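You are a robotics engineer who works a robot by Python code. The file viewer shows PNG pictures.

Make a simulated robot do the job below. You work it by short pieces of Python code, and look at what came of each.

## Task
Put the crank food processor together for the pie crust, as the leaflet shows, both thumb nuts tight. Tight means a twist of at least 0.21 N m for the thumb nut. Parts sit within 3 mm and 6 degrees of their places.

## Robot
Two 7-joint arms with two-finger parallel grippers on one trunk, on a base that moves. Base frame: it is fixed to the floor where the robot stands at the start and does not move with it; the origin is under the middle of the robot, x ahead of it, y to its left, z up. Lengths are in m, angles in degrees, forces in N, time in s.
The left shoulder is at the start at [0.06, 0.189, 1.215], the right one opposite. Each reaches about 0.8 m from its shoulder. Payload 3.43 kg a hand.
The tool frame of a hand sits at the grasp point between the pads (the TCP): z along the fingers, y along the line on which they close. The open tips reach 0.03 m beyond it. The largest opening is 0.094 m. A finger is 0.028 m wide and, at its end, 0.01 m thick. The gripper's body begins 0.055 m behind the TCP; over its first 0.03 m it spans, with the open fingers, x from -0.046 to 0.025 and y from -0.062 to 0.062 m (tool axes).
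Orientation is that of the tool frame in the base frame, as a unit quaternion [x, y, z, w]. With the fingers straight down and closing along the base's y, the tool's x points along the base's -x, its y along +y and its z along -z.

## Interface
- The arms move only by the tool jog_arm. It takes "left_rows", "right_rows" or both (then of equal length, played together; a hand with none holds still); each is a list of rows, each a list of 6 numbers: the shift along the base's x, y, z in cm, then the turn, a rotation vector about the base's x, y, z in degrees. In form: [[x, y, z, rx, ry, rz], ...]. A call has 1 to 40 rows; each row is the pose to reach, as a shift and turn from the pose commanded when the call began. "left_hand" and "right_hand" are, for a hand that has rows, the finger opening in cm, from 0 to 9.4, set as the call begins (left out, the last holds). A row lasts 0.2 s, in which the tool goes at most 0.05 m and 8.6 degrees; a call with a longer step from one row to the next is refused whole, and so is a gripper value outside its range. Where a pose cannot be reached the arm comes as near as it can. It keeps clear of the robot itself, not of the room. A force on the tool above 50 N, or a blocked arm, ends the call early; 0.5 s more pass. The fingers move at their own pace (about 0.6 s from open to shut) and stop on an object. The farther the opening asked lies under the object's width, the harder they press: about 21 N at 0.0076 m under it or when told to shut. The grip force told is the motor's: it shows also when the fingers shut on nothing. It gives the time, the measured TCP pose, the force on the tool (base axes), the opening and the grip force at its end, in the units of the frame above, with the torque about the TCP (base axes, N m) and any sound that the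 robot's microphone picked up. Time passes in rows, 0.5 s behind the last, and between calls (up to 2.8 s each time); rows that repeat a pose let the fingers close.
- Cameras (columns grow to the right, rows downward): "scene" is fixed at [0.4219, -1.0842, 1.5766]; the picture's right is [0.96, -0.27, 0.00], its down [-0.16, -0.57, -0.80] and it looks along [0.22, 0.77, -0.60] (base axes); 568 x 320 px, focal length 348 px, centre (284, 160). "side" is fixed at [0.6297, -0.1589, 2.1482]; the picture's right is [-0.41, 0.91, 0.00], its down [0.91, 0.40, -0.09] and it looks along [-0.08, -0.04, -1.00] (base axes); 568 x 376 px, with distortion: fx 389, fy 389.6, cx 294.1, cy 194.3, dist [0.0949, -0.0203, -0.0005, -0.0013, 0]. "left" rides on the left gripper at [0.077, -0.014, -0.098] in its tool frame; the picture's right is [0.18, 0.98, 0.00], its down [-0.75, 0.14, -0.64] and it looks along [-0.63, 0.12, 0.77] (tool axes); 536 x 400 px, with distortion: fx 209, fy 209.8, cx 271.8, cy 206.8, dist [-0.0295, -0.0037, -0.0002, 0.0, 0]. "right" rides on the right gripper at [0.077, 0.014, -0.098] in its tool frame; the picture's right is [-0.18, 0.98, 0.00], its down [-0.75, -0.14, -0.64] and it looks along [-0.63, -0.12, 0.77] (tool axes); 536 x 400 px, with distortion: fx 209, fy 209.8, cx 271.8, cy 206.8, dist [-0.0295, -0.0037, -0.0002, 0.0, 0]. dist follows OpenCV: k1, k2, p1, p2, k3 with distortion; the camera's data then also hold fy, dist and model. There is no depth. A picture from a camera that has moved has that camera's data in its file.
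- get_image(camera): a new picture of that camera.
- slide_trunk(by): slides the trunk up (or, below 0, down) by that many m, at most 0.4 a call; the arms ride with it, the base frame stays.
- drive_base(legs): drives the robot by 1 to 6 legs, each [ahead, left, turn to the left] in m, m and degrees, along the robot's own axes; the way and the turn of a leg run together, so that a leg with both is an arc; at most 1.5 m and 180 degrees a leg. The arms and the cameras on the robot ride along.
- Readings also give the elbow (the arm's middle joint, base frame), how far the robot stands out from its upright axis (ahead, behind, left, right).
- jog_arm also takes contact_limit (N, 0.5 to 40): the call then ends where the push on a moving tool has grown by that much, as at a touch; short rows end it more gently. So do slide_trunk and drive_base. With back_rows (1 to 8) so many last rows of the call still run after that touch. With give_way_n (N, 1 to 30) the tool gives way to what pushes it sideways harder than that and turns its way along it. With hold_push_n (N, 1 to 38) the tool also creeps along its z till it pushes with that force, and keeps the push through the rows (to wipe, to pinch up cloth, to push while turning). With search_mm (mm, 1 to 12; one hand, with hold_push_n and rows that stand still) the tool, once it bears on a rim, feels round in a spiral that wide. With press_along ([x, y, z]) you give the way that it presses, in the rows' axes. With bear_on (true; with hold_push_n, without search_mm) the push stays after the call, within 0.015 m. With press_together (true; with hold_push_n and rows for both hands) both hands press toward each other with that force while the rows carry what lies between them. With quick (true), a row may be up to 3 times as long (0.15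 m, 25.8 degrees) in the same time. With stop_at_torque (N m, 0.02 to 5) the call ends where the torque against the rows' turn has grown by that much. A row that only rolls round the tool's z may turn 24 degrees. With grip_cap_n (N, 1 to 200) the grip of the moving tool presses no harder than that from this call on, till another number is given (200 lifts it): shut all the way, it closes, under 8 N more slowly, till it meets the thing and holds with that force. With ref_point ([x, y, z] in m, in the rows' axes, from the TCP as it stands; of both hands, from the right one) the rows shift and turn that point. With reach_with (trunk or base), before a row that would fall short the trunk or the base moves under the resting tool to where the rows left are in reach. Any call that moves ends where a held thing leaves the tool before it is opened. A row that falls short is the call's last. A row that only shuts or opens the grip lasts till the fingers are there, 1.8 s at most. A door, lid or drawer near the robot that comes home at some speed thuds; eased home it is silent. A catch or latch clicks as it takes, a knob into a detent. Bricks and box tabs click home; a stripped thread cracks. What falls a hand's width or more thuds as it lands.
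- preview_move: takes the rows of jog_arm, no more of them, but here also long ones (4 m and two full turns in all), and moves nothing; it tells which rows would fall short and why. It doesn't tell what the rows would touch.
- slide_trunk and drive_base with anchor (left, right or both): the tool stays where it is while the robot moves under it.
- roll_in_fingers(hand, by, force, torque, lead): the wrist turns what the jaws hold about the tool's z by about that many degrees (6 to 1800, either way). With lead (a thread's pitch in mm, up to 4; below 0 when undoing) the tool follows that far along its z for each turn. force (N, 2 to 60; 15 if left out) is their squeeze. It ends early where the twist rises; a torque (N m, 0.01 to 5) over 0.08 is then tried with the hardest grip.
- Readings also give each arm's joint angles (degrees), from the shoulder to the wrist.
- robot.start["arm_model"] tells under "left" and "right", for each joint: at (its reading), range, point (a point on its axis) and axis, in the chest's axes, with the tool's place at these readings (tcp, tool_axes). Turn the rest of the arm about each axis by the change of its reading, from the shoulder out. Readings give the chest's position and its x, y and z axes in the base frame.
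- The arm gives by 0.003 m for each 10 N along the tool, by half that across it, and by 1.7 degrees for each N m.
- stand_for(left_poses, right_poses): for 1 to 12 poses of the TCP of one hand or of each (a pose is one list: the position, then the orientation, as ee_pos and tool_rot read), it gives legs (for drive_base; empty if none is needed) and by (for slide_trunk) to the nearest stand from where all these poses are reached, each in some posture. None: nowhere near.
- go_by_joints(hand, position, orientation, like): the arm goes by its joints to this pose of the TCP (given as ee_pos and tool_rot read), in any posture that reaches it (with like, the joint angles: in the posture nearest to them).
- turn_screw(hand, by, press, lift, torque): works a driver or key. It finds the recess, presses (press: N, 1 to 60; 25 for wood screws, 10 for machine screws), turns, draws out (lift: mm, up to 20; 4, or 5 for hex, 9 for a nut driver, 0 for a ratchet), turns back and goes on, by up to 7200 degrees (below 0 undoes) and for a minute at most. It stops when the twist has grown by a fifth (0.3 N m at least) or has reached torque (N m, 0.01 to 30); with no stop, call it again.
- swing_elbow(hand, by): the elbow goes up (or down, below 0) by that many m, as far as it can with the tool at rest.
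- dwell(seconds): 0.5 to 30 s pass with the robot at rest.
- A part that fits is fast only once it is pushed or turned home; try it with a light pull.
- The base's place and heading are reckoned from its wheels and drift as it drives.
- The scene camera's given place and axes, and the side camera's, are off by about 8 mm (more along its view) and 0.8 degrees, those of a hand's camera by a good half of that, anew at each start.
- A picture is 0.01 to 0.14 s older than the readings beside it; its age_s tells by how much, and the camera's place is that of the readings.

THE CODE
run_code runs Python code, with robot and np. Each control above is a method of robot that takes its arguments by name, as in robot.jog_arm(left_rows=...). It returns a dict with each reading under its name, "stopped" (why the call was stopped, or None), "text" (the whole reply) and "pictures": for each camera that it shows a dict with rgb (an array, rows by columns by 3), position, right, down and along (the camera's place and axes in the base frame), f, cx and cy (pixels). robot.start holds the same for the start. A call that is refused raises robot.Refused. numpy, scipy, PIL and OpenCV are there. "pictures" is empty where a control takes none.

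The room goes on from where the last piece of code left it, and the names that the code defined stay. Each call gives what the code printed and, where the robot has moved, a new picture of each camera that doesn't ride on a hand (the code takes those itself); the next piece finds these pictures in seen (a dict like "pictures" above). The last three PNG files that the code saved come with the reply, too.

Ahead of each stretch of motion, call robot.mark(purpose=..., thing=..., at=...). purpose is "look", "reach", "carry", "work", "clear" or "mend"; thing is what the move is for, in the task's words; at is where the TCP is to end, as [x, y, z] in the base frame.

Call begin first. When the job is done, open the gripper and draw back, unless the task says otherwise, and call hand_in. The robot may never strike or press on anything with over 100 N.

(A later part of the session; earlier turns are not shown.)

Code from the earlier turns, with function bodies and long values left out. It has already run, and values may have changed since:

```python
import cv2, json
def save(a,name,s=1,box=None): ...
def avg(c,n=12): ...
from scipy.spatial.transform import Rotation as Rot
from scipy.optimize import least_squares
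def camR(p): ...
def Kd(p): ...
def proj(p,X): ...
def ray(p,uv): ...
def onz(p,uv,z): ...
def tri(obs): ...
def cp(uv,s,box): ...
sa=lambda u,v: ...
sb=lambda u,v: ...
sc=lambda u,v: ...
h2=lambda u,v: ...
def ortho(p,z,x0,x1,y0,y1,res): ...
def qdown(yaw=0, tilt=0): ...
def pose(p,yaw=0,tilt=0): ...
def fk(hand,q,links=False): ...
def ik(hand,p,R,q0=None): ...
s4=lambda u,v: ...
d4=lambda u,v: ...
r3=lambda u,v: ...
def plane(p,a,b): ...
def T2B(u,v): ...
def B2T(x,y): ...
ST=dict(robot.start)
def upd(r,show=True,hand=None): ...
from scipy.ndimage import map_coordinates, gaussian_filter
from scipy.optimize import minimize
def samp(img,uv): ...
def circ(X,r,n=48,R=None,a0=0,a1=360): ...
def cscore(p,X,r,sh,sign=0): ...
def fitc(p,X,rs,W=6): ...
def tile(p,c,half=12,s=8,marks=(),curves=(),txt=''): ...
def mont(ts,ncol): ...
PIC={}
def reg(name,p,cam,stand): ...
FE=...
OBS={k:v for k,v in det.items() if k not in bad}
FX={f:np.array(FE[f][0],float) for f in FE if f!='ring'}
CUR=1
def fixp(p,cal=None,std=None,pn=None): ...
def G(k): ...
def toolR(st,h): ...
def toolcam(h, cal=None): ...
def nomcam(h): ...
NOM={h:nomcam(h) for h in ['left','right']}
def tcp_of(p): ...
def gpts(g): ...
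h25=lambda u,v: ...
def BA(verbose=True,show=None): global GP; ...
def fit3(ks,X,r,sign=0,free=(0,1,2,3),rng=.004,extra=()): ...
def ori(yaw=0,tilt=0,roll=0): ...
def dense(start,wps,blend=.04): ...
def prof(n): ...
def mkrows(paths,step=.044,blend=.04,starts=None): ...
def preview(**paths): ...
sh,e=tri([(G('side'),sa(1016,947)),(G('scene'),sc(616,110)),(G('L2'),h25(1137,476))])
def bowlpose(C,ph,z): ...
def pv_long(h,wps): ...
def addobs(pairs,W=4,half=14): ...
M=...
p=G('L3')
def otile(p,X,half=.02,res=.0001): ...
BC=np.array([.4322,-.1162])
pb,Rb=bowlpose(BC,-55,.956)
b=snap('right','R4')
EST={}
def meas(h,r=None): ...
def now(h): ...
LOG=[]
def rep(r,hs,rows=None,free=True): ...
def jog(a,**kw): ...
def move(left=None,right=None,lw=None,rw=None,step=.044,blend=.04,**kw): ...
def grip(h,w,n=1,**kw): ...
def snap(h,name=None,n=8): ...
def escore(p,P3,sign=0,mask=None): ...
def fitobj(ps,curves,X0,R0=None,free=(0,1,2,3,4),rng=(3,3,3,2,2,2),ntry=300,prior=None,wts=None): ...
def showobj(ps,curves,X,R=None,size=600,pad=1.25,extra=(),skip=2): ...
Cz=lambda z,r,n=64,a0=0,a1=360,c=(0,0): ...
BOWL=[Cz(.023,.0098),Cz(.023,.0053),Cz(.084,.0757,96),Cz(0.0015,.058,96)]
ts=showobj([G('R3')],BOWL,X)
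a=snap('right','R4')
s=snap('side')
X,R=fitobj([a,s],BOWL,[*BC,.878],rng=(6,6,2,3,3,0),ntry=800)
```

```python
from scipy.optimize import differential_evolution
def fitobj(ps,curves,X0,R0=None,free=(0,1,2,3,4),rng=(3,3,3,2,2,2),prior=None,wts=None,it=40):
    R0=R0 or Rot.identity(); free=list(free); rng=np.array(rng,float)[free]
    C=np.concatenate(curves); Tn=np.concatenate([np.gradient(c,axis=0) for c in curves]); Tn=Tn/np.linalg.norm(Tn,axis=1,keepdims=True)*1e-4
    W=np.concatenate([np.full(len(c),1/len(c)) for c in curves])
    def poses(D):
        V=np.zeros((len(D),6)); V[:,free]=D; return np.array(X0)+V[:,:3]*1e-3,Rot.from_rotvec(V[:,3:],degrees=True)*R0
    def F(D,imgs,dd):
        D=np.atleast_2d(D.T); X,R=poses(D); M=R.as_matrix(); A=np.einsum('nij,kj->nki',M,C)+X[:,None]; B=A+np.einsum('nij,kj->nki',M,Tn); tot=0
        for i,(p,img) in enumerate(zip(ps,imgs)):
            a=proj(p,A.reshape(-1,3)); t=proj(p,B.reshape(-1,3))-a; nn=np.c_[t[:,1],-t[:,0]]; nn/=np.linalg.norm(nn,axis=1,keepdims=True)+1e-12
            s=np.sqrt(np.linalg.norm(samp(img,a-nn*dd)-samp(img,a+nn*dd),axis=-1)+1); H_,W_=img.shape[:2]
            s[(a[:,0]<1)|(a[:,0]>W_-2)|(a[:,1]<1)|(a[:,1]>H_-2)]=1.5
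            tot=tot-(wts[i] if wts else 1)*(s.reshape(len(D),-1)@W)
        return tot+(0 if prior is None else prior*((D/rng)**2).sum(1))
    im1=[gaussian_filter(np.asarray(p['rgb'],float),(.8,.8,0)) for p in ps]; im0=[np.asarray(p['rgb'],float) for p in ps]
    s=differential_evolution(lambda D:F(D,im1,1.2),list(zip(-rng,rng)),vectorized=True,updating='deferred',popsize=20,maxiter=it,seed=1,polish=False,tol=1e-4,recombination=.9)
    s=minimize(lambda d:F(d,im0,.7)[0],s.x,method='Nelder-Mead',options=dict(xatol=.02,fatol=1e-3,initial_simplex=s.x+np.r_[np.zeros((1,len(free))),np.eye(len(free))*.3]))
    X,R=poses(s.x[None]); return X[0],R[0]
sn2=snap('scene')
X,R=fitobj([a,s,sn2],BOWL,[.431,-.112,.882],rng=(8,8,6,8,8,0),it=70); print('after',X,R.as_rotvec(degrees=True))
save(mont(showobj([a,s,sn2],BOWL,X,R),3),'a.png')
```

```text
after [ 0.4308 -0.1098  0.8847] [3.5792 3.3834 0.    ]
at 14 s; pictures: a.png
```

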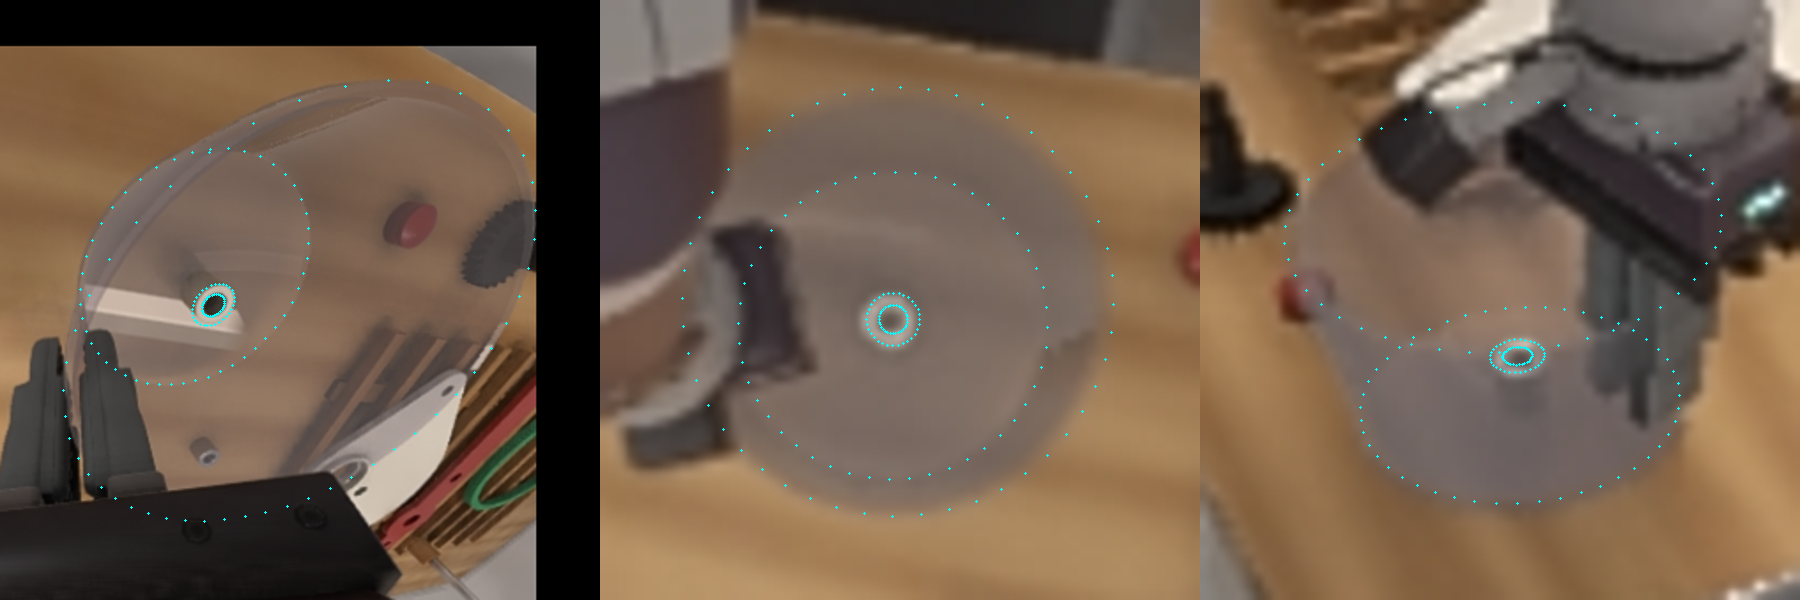

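```python
def inhand(h,X,R):
    t,Rt=now(h); return Rt.inv().apply(X-t),Rt.inv()*R
def toolfor(H,X,R):
    Rt=R*H[1].inv(); return np.array(X,float)-Rt.apply(H[0]),Rt
Rz=lambda a:Rot.from_euler('z',a,degrees=True)
HB=inhand('right',X,R)
wp=[toolfor(HB,[.44,-.118,.925],Rz(-5)),toolfor(HB,[.635,-.16,.93],Rz(-52)),toolfor(HB,[.716,-.110,.93],Rz(-60)),toolfor(HB,[.716,-.110,.913],Rz(-60))]
robot.mark(purpose='carry',thing='bowl',at=list(map(float,toolfor(HB,[.716,-.11,.893],Rz(-60))[0])))
r=preview(right=wp)
if 'every row' in r['text']:
    move(right=wp,step=.035)
    a=snap('right','R5'); s=snap('side'); sn2=snap('scene')
    X,R=fitobj([a,s,sn2],BOWL,[.716,-.110,.913],rng=(6,6,6,5,5,0),it=70); print('bowl',X,R.as_rotvec(degrees=True))
    save(mont(showobj([a,s,sn2],BOWL,X,R),3),'a.png'); save(a,'b.png',2.5)
```

```text
every row is in reach
right tcp [ 0.685  -0.1738  0.9906] inn [0.2 0.  0.4] rd-cam [1.4 0.1 0.2] yaw -24.7 z [ 0.063  0.105 -0.992] F [0.3, -0.5, -2.0] T [-0.1, 0.05, 0.03] w 0.0082 g 20.3 q [-15.2, 71.2, -11.8, 104.6, 20.4, 10.5, 30.4]
bowl [ 0.7162 -0.1102  0.912 ] [-1.7769  1.3694  0.    ]
at 18 s; pictures: scene, side, a.png, b.png
```

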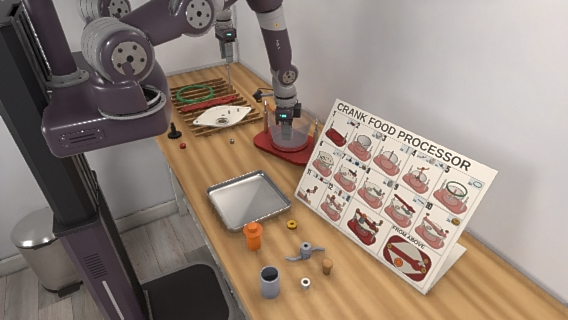

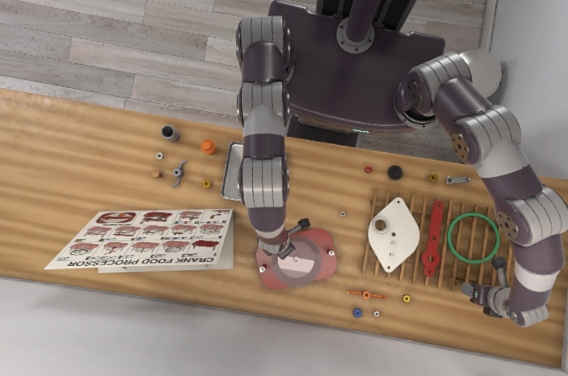

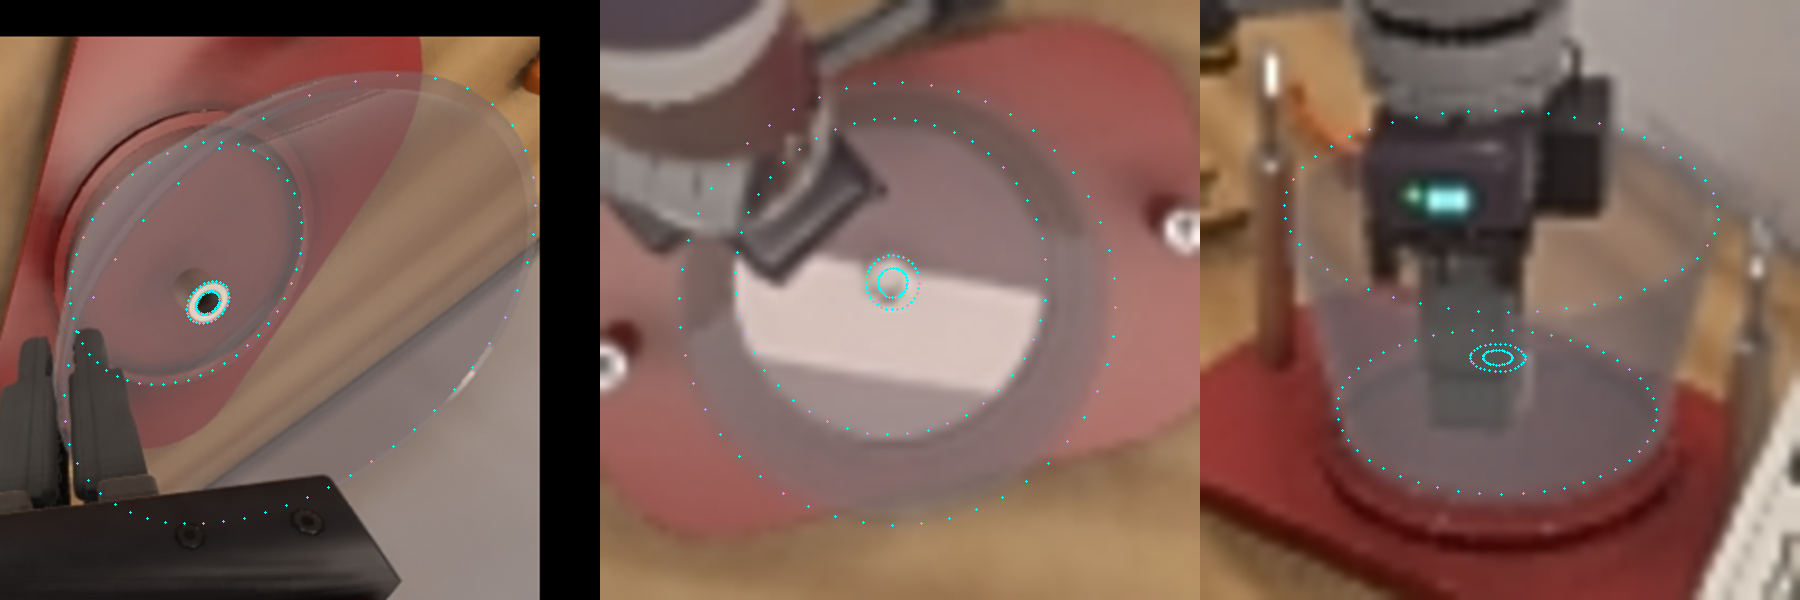

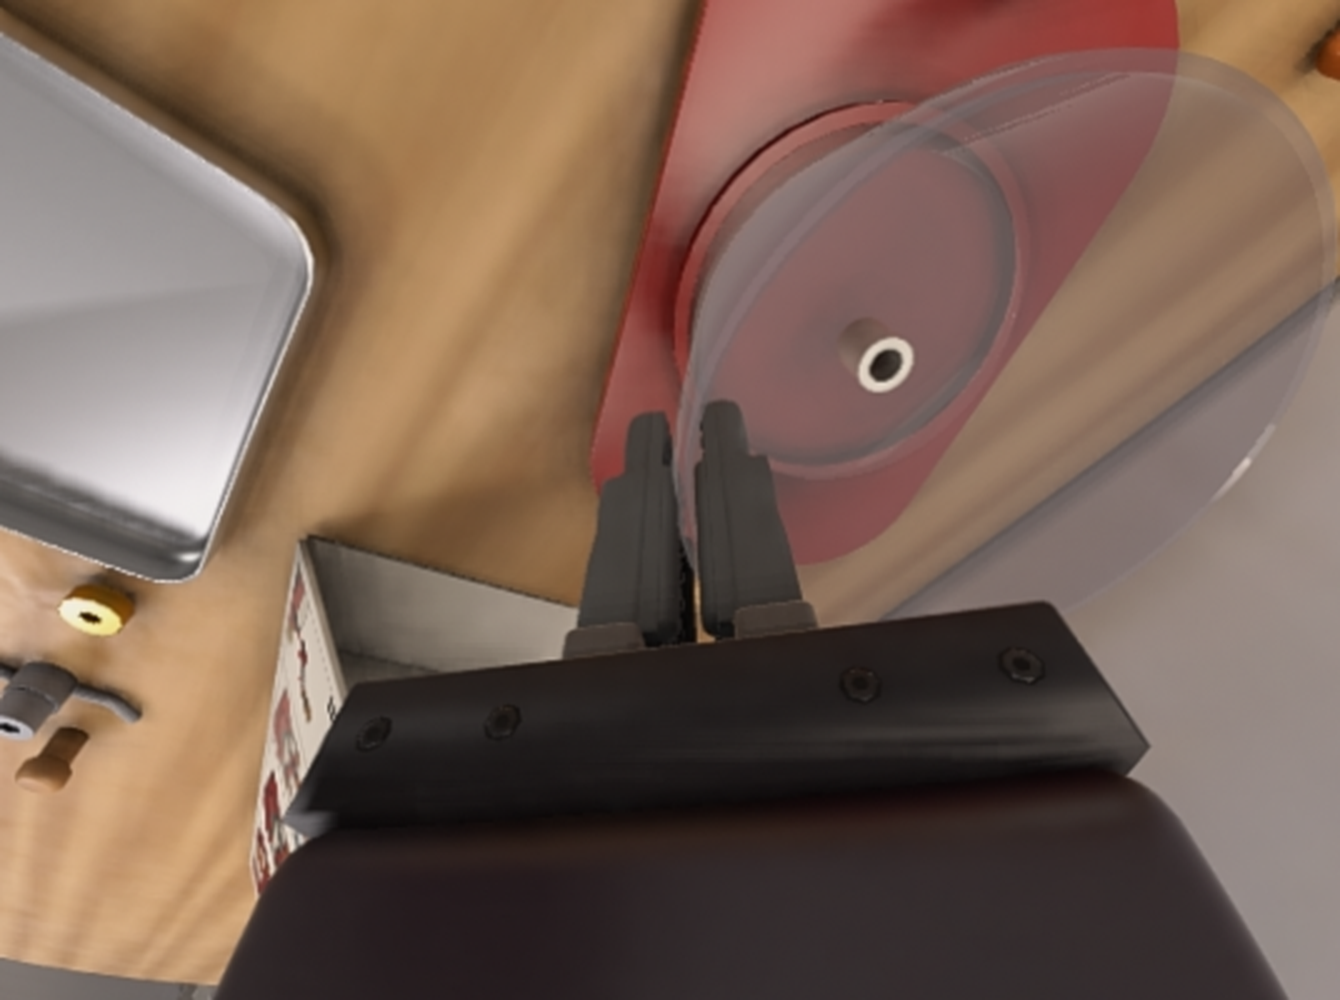

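```python
for ri,ro in [(.060,.065),(.0605,.0655),(.061,.066),(.0595,.0645)]:
    RING=[Cz(0,ri,96),Cz(0,ro,96)]
    Xr,_=fitobj([a,G('L2'),G('R2'),G('L1')],RING,[.716,-.110,.899],free=(0,1,2),rng=(4,4,4,0,0,0),it=25); print(ri,ro,Xr,sum(escore(p,c+Xr) for p in [a,G('L2'),G('R2')] for c in RING))
ts=showobj([a,G('L2')],RING,Xr,size=800,skip=3)
X1,R1=fitobj([a],BOWL,[.716,-.110,.913],rng=(4,4,4,4,4,0),it=70); print('bowl hand only',X1,R1.as_rotvec(degrees=True))
save(mont(ts,2),'a.png')
save(mont(showobj([a],BOWL,X1,R1,size=1200,pad=1.05),1),'b.png')
```

```text
0.06 0.065 [ 0.7114 -0.1111  0.9017] 28.884192731188627
0.0605 0.0655 [ 0.7123 -0.1106  0.9   ] 29.134465753288765
0.061 0.066 [ 0.714  -0.1108  0.8975] 29.145907786602223
0.0595 0.0645 [ 0.7127 -0.1125  0.8985] 27.989953122324618
bowl hand only [ 0.7157 -0.1104  0.9124] [-2.3033  2.207   0.    ]
at 18 s; pictures: a.png, b.png
```

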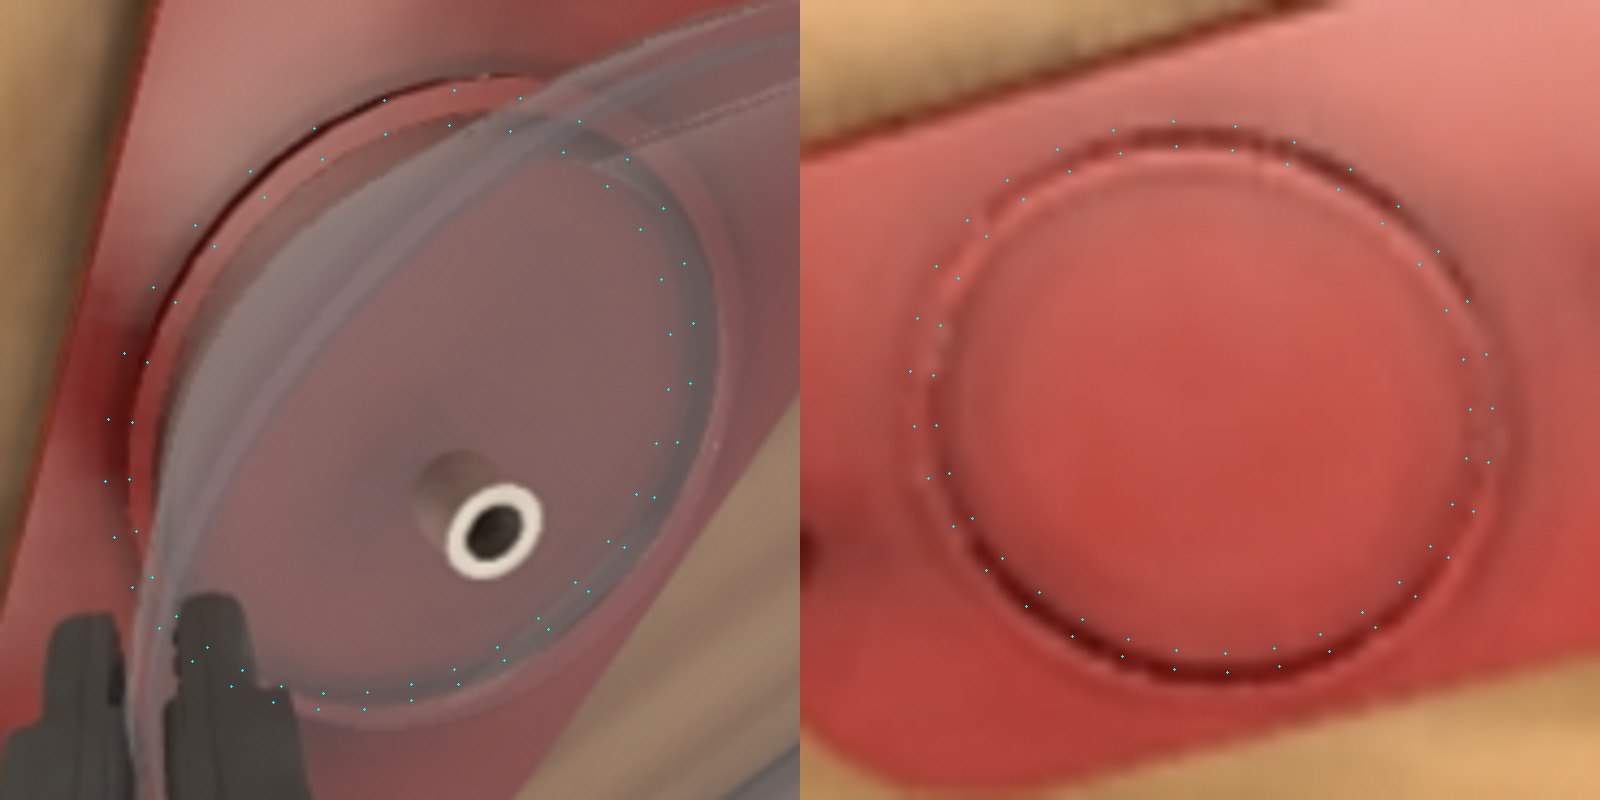

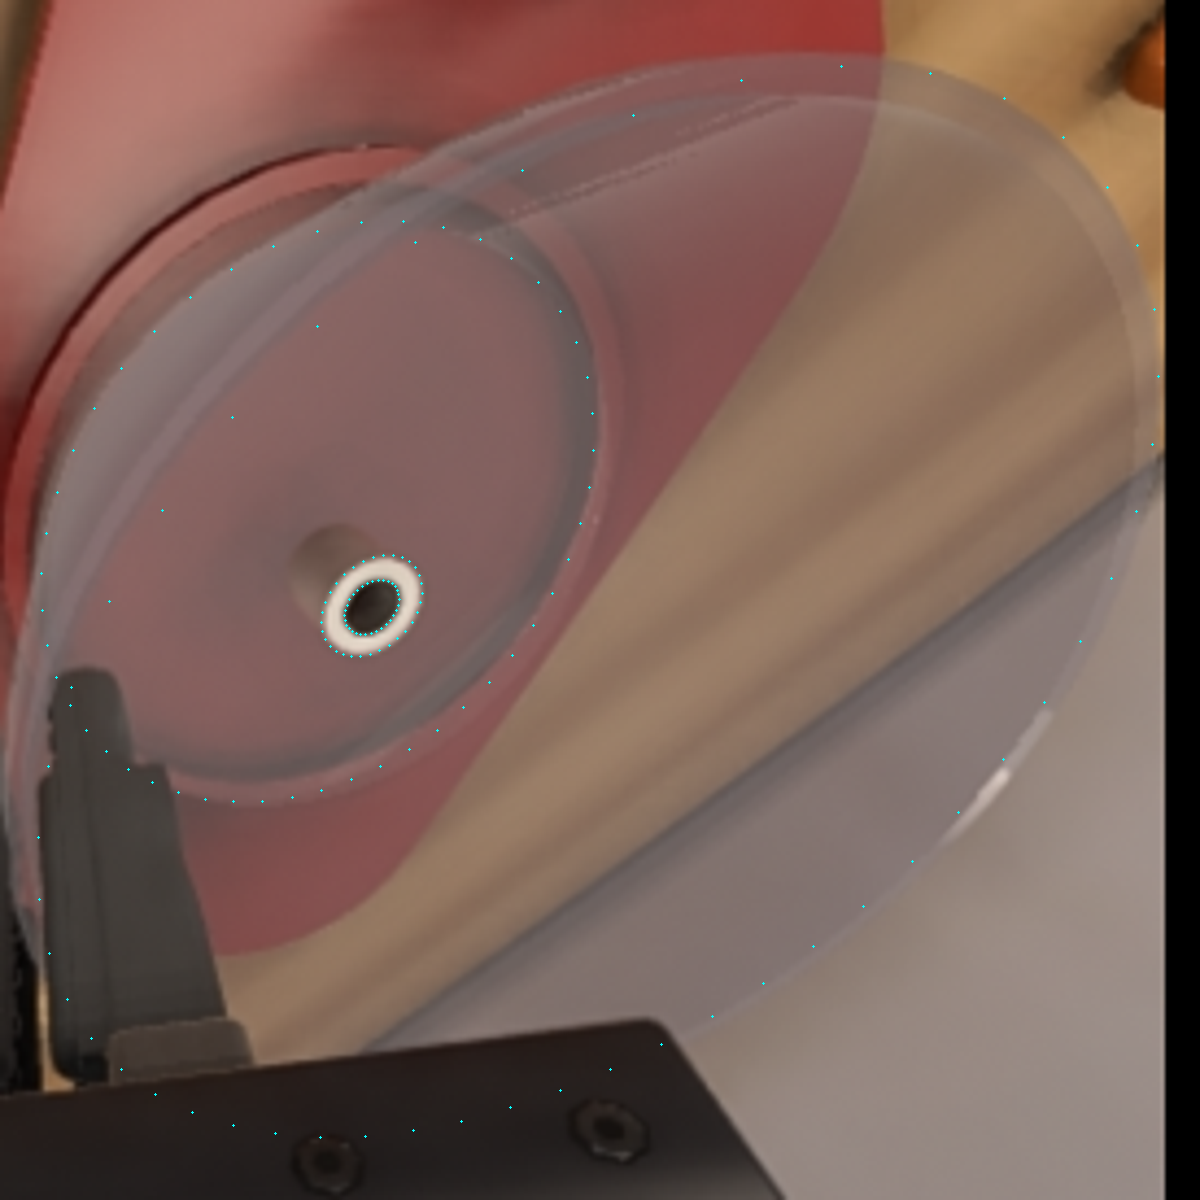

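```python
def tmap(p,curves,X,R=None,size=600,pad=1.25,skip=2):
    M=(R or Rot.identity()).as_matrix(); A=np.concatenate([proj(p,(c@M.T+X)[::skip]) for c in curves]); c=(A.max(0)+A.min(0))/2; hf=int((A.max(0)-A.min(0)).max()/2*pad)+3
    s=size/(2*hf+1); o=np.round(c)-hf
    return lambda pts:(np.array(pts,float)+.5)/s-.5+o
mb=tmap(a,BOWL,X1,R1,1200,1.05); ml=tmap(G('L2'),RING,Xr,None,800,1.25,3)
def cres(p,uv,X,R,z,r):
    M=R.as_matrix(); v=ray(p,uv)@M; o=(p['position']-X)@M; t=(z-o[2])/v[:,2]; q=o+v*t[:,None]
    q2=q.copy(); q2[:,:2]*=r/np.linalg.norm(q[:,:2],axis=1,keepdims=True); tn=np.c_[-q2[:,1],q2[:,0],0*t]*1e-3
    A=proj(p,q2@M.T+X); B=proj(p,(q2+tn)@M.T+X)-A; nn=np.c_[B[:,1],-B[:,0]]/np.linalg.norm(B,axis=1,keepdims=True)
    return ((A-uv)*nn).sum(1)
I3=Rot.identity()
ro_=mb([(375,148),(300,160),(200,205),(100,297),(30,410),(8,520),(500,180),(570,235),(612,320),(622,420),(600,530),(540,635),(450,740),(350,795),(250,808)])
ri_=mb([(380,183),(300,197),(200,250),(110,340),(55,440),(35,530),(480,208),(550,262),(590,345),(598,440),(570,550),(500,655),(400,742),(300,780),(220,783)])
li=ml(np.array([(1200,686),(1100,662),(1000,590),(1330,668),(1420,605)])-[800,0]); lo=ml(np.array([(1200,148),(1100,162),(1010,208),(1300,162),(1400,218)])-[800,0])
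f=lambda x:np.r_[cres(a,ro_,x[:3],I3,0,x[4]),cres(a,ri_,x[:3],I3,0,x[3]),2*cres(G('L2'),lo,x[:3],I3,0,x[4]),2*cres(G('L2'),li,x[:3],I3,0,x[3])]
s_=least_squares(f,[.716,-.11,.899,.061,.066],x_scale=.001,loss='soft_l1'); print('ring',s_.x,np.std(s_.fun)); RG=s_.x
rimo=mb([(700,62),(800,53),(900,62),(1000,95),(1080,152),(1140,250),(1162,380),(1150,500),(1050,720),(1010,775),(940,848),(800,970),(700,1035)])
rimi=mb([(700,100),(800,95),(900,103),(1000,143),(1080,215),(1125,310),(1138,420),(1125,520),(500,172),(400,240),(300,325),(200,430),(120,540)])
H25=lambda pts:np.array(pts,float)/2.5-.5
flo=H25([(910,149),(960,160),(1000,195),(1021,270),(1005,345),(970,400),(900,460),(830,477),(780,468)])
r3o=H25([(960,52),(1040,72),(1090,125),(1115,210),(1105,300),(1060,385),(990,465),(900,518)]); r3f=H25([(835,132),(890,158),(923,235),(905,315),(860,375)])
bo,_=fitc(a,X1+R1.apply([0,0,.023]),FE['boss'][1]); B0=np.r_[FX['boss'][:2],FX['boss'][2]-.023]; p3=G('R3')
def f(x):
    X=x[:3]; R=Rot.from_rotvec([x[3],x[4],0]); zr,r1,r2,zf,rf=x[5:]
    return np.r_[cres(a,rimo,X,R,zr,r1),cres(a,rimi,X,R,zr,r2),cres(a,flo,X,R,zf,rf),4*(proj(a,X+R.apply([0,0,.023]))[0]-bo),cres(p3,r3o,B0,I3,zr,r1),cres(p3,r3f,B0,I3,zf,rf),(zr-.084)/.001,(r1-.0757)/.0005,(zf-.002)/.002]
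s_=least_squares(f,[*X1,0,0,.084,.0757,.072,.002,.057],x_scale=.001,loss='soft_l1'); print('bowl',s_.x[:3],np.degrees(s_.x[3:5]),s_.x[5:],np.std(s_.fun))
```

```text
ring [ 0.7156 -0.1079  0.9054  0.0605  0.0659] 0.7925638990841629
bowl [ 0.7155 -0.1097  0.914 ] [0.0002 0.0586] [0.0827 0.0753 0.0724 0.0019 0.0572] 0.6575922137065339
at 18 s; pictures: none, as the robot has not moved
```

```python
t,Rt=now('right')
move(right=[(t+[.0005,.0008,-.008],Rt),(t+[.0005,.0008,-.028],Rt)],step=.005,contact_limit=4)
print(now('right')[0]-t)
a=snap('right','R6'); save(a,'a.png',2.5)
```

```text
right tcp [ 0.6853 -0.173   0.9749] inn None rd-cam [0.6 0.4 0.6] yaw -24.5 z [ 0.063  0.11  -0.992] F [0.7, 0.8, -0.9] T [-0.02, 0.09, 0.05] w 0.0082 g 21.1 q [-15.0, 73.4, -11.0, 102.6, 25.4, 9.8, 25.1]
STOPPED: stopped in row 6 (right hand): the force on the tool changed by as much as was asked; the commanded pose now lies on the row's line, as far along as the tool got
[ 0.0003  0.0008 -0.0157]
at 20 s; pictures: scene, side, a.png
```

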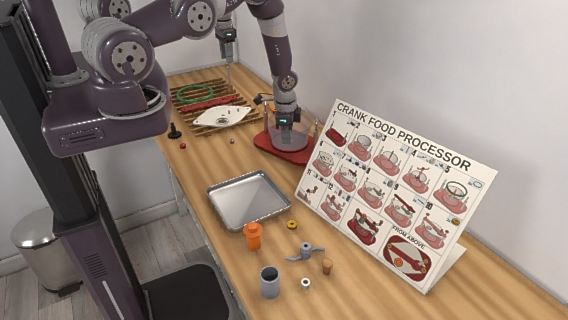

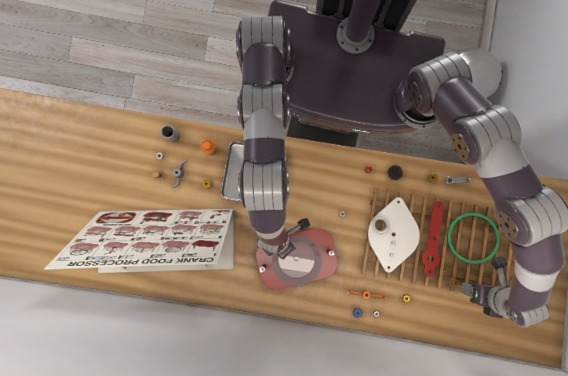

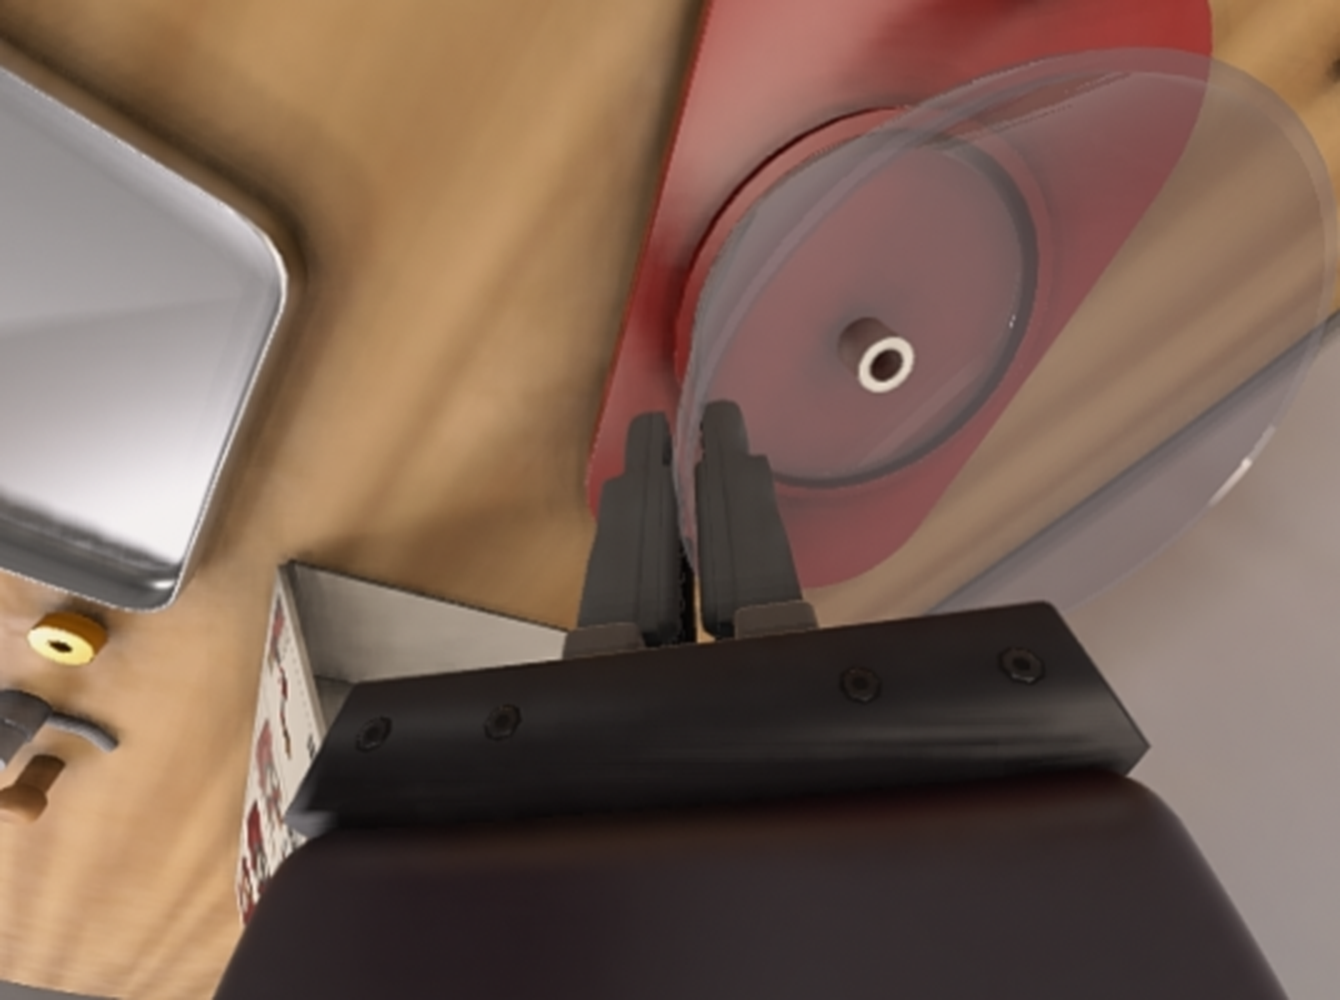

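```python
def hexc(z,af,ang,n=8,c=(0,0)):
    R_=af/2/np.cos(np.pi/6); out=[]
    for k in range(6):
        a0,a1=np.radians(ang+60*k),np.radians(ang+60*k+60); p0=np.array([np.cos(a0),np.sin(a0)])*R_; p1=np.array([np.cos(a1),np.sin(a1)])*R_
        t=np.linspace(.12,.88,n)[:,None]; out.append(np.c_[p0+(p1-p0)*t+c,np.full(n,z)])
    return out
def fithex(ps,X,af,rz=0.01,a0=0):
    Xh,Rh=fitobj(ps,hexc(0,af,0),X,Rz(a0),free=(0,1,2,5),rng=(1.5,1.5,rz,0,0,30),it=30); return Xh,Rh.as_rotvec(degrees=True)[2]
for f,af in [('shaft',.009),('ygear',.0095),('orange',.0095)]:
    print(f,fithex([G('L3')],FX[f],af))
t,Rt=now('right'); zt=Rt.as_matrix()[:,2]
look=(np.array([.803,-.595,1.115]),ori(25,25))
wR=[(t-zt*.085,Rt),([.61,-.30,1.12],ori(0,5)),([.66,-.54,1.14],ori(20,18)),look]
robot.mark(purpose='clear',thing='bowl',at=list(map(float,t-zt*.085)))
r=preview(right=wR)
if 'every row' in r['text']:
    grip('right',3.4)
    robot.mark(purpose='look',thing='leaflet',at=list(map(float,look[0])))
    move(right=wR[:2])
    ps=FX['shaft']+[0,0,-.004]
    move(right=wR[2:],left=[(ps+[0,0,.04],ori(0)),(ps,ori(-2))],rw=9.4,lw=3.5)
    a=snap('right','R7',16); b=snap('left','L4'); save(a['rgb'][::-1,::-1],'a.png',4,(70,130,450,400)); save(b,'b.png',2.5)
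```

```text
shaft (array([0.586 , 0.3715, 0.9993]), np.float64(-17.1039020864641))
ygear (array([0.6963, 0.2549, 0.8756]), np.float64(6.864546327626842))
orange (array([0.7324, 0.1356, 0.8924]), np.float64(15.973785178984953))
every row is in reach
right tcp [ 0.6854 -0.173   0.9751] inn [0.3 0.  0.5] rd-cam [0.5 0.8 0.2] yaw -24.5 z [ 0.065  0.108 -0.992] F [-0.17, 0.13, -0.1] T [-0.01, -0.02, 0.0] w 0.0344 g 0.1 q [-15.2, 73.4, -11.0, 102.6, 23.4, 9.5, 27.3]
right tcp [ 0.6101 -0.3004  1.1199] inn [ 0.1 -1.  -0.3] rd-cam [-0.4  1.7 -2. ] yaw -0.0 z [ 0.088  0.001 -0.996] F [0.4, -0.6, 0.4] T [0.0, 0.0, 0.0] w 0.0344 g 0.0 q [-3.4, 39.2, -7.4, 136.7, -9.6, 6.4, 23.3]
left tcp [0.5848 0.3707 0.9959] inn [-1.6 -1.3 -0.4] rd-cam [ 0.8 -1.9  2. ] yaw -1.9 z [-0.002 -0.    -1.   ] F [-0.7, 0.0, -0.8] T [0.01, 0.01, 0.03] w 0.0352 g 0.1 q [36.2, 76.4, -10.4, 74.3, 0.0, 39.8, -48.2]
right tcp [ 0.8031 -0.5955  1.115 ] inn [ 0.2 -1.3 -0. ] rd-cam [1.2 1.9 0.1] yaw 24.9 z [ 0.382  0.177 -0.907] F [1.1, 0.0, 0.1] T [0.0, 0.02, 0.0] w 0.0939 g 0.0 q [41.5, 55.6, 0.0, 79.5, 36.2, 35.9, -84.0]
at 25 s; pictures: scene, side, a.png, b.png
```

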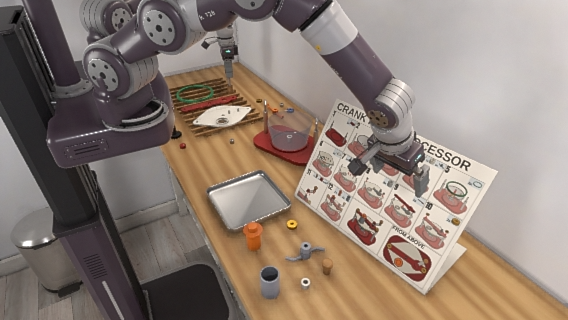

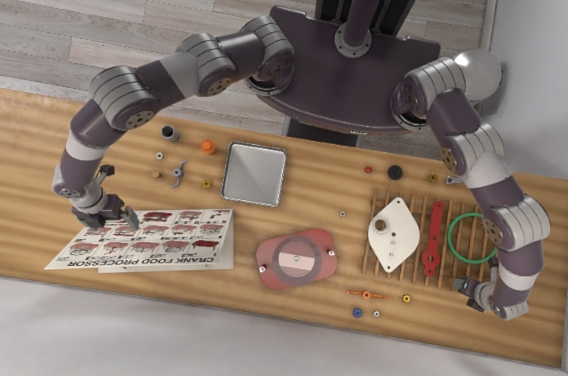

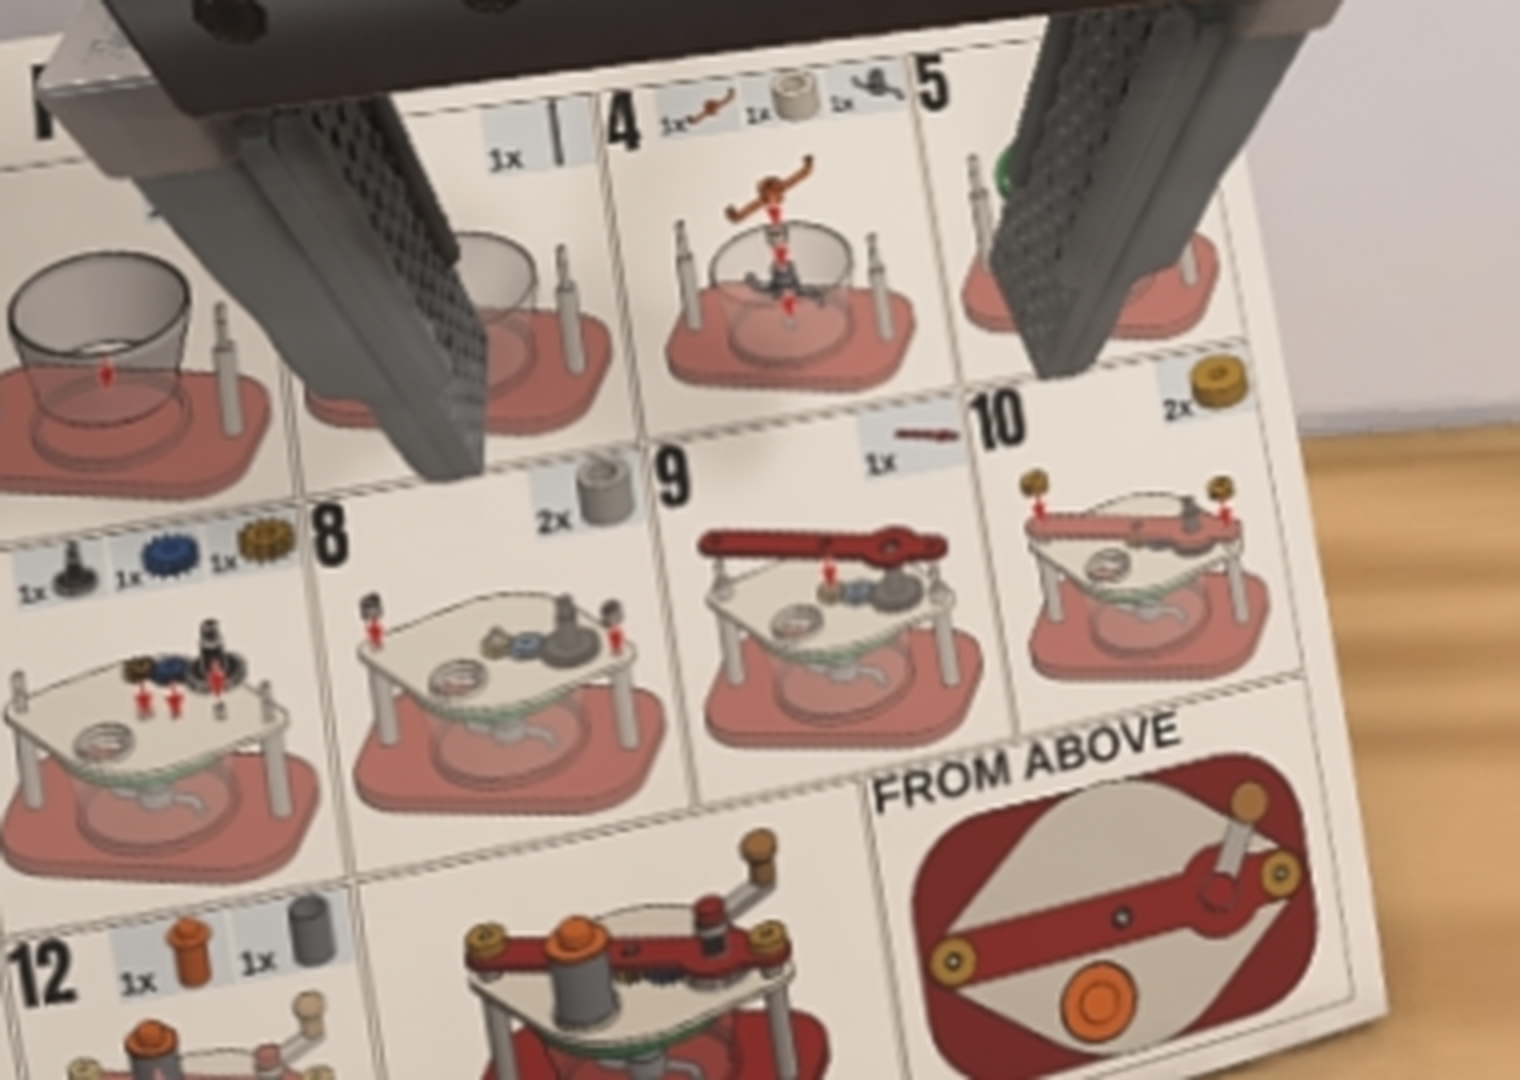

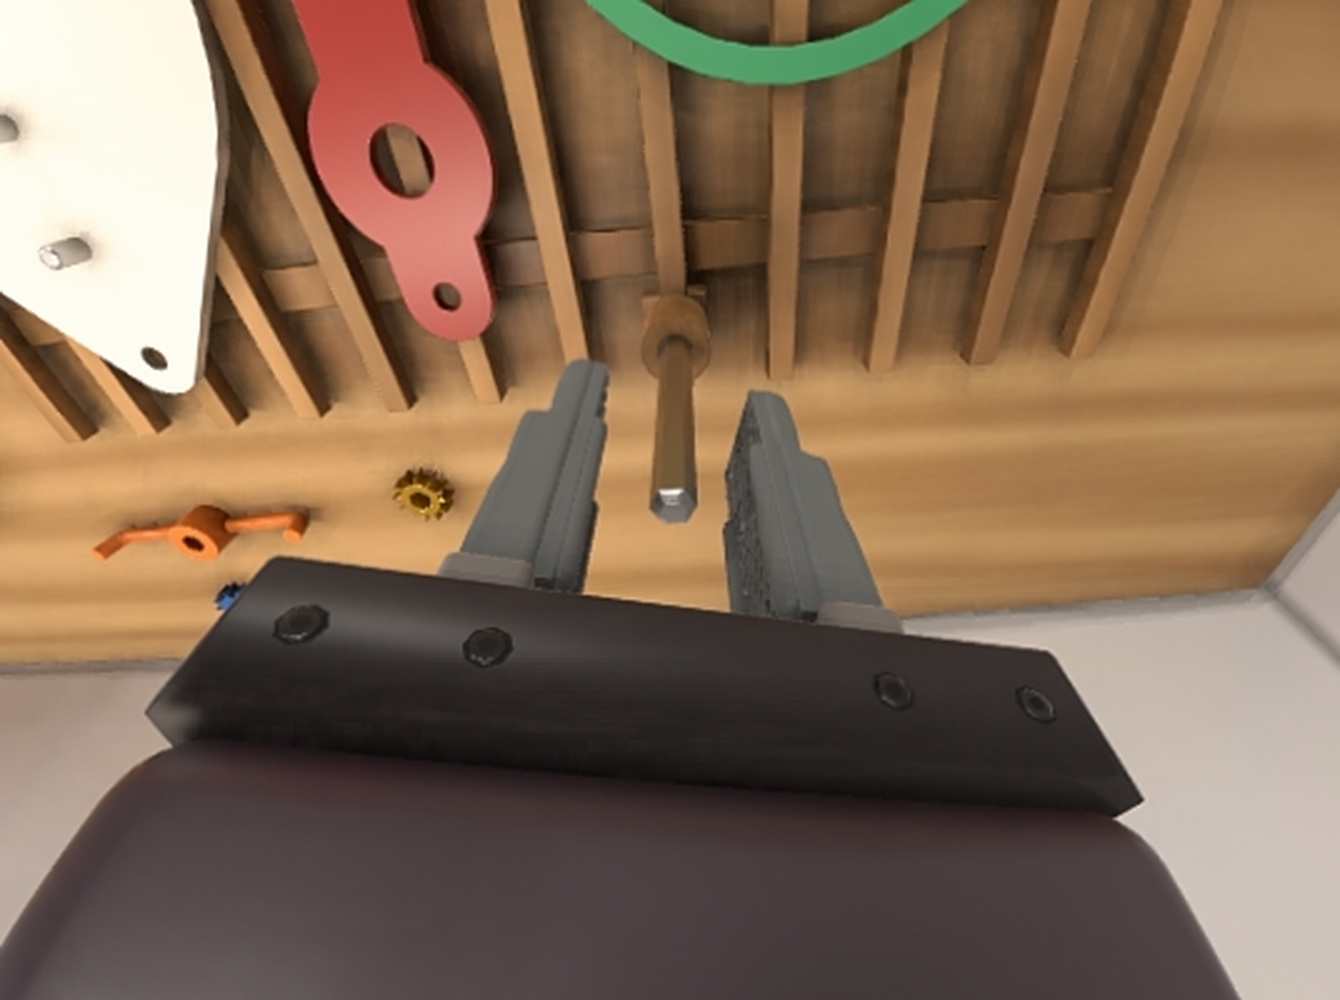

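```python
# leaflet plane from its corners
lc=[tri([(G('side'),sb(*u)),(G('scene'),cp(v,6,(280,90)))])[0] for u,v in [((940,770),(340,50)),((72,795),(1310,488)),((343,508),(872,1228)),((1013,497),(85,630))]]
print(np.array(lc)); LC=np.array(lc)
def leaf(p,u0,u1,v0,v1,W):
    ex=LC[1]-LC[0]; ey=LC[3]-LC[0]; Hh=int(W*(v1-v0)*np.linalg.norm(ey)/((u1-u0)*np.linalg.norm(ex)))
    U,V=np.meshgrid(np.linspace(u0,u1,W),np.linspace(v0,v1,Hh)); X=LC[0]+U[...,None]*ex+V[...,None]*ey
    uv=proj(p,X.reshape(-1,3)).reshape(Hh,W,2).astype(np.float32)
    im=np.asarray(p['rgb'],np.float32); im=im+.9*(im-cv2.GaussianBlur(im,(0,0),1.0))
    return np.clip(cv2.remap(im,uv[...,0],uv[...,1],cv2.INTER_LANCZOS4),0,255)
save(leaf(a,.56,.84,.08,.42,1200),'a.png'); save(leaf(a,0,1,.36,1,1700),'b.png')
print(fithex([b],FX['shaft']-[0,0,.001],.009,a0=0))
save(mont([otile(b,FX['shaft']-[0,0,.001],.012,.00005),otile(b,FX['ygear'],.02,.0000833),otile(b,FX['orange'],.02,.0000833)],3),'c.png')
```

```text
[[ 0.7925 -0.2982  1.1432]
 [ 0.9695 -0.6821  1.1441]
 [ 0.8321 -0.7489  0.8835]
 [ 0.6556 -0.3642  0.8841]]
(array([0.5824, 0.3711, 1.0045]), np.float64(-15.195292363744489))
at 25 s; pictures: a.png, b.png, c.png
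```

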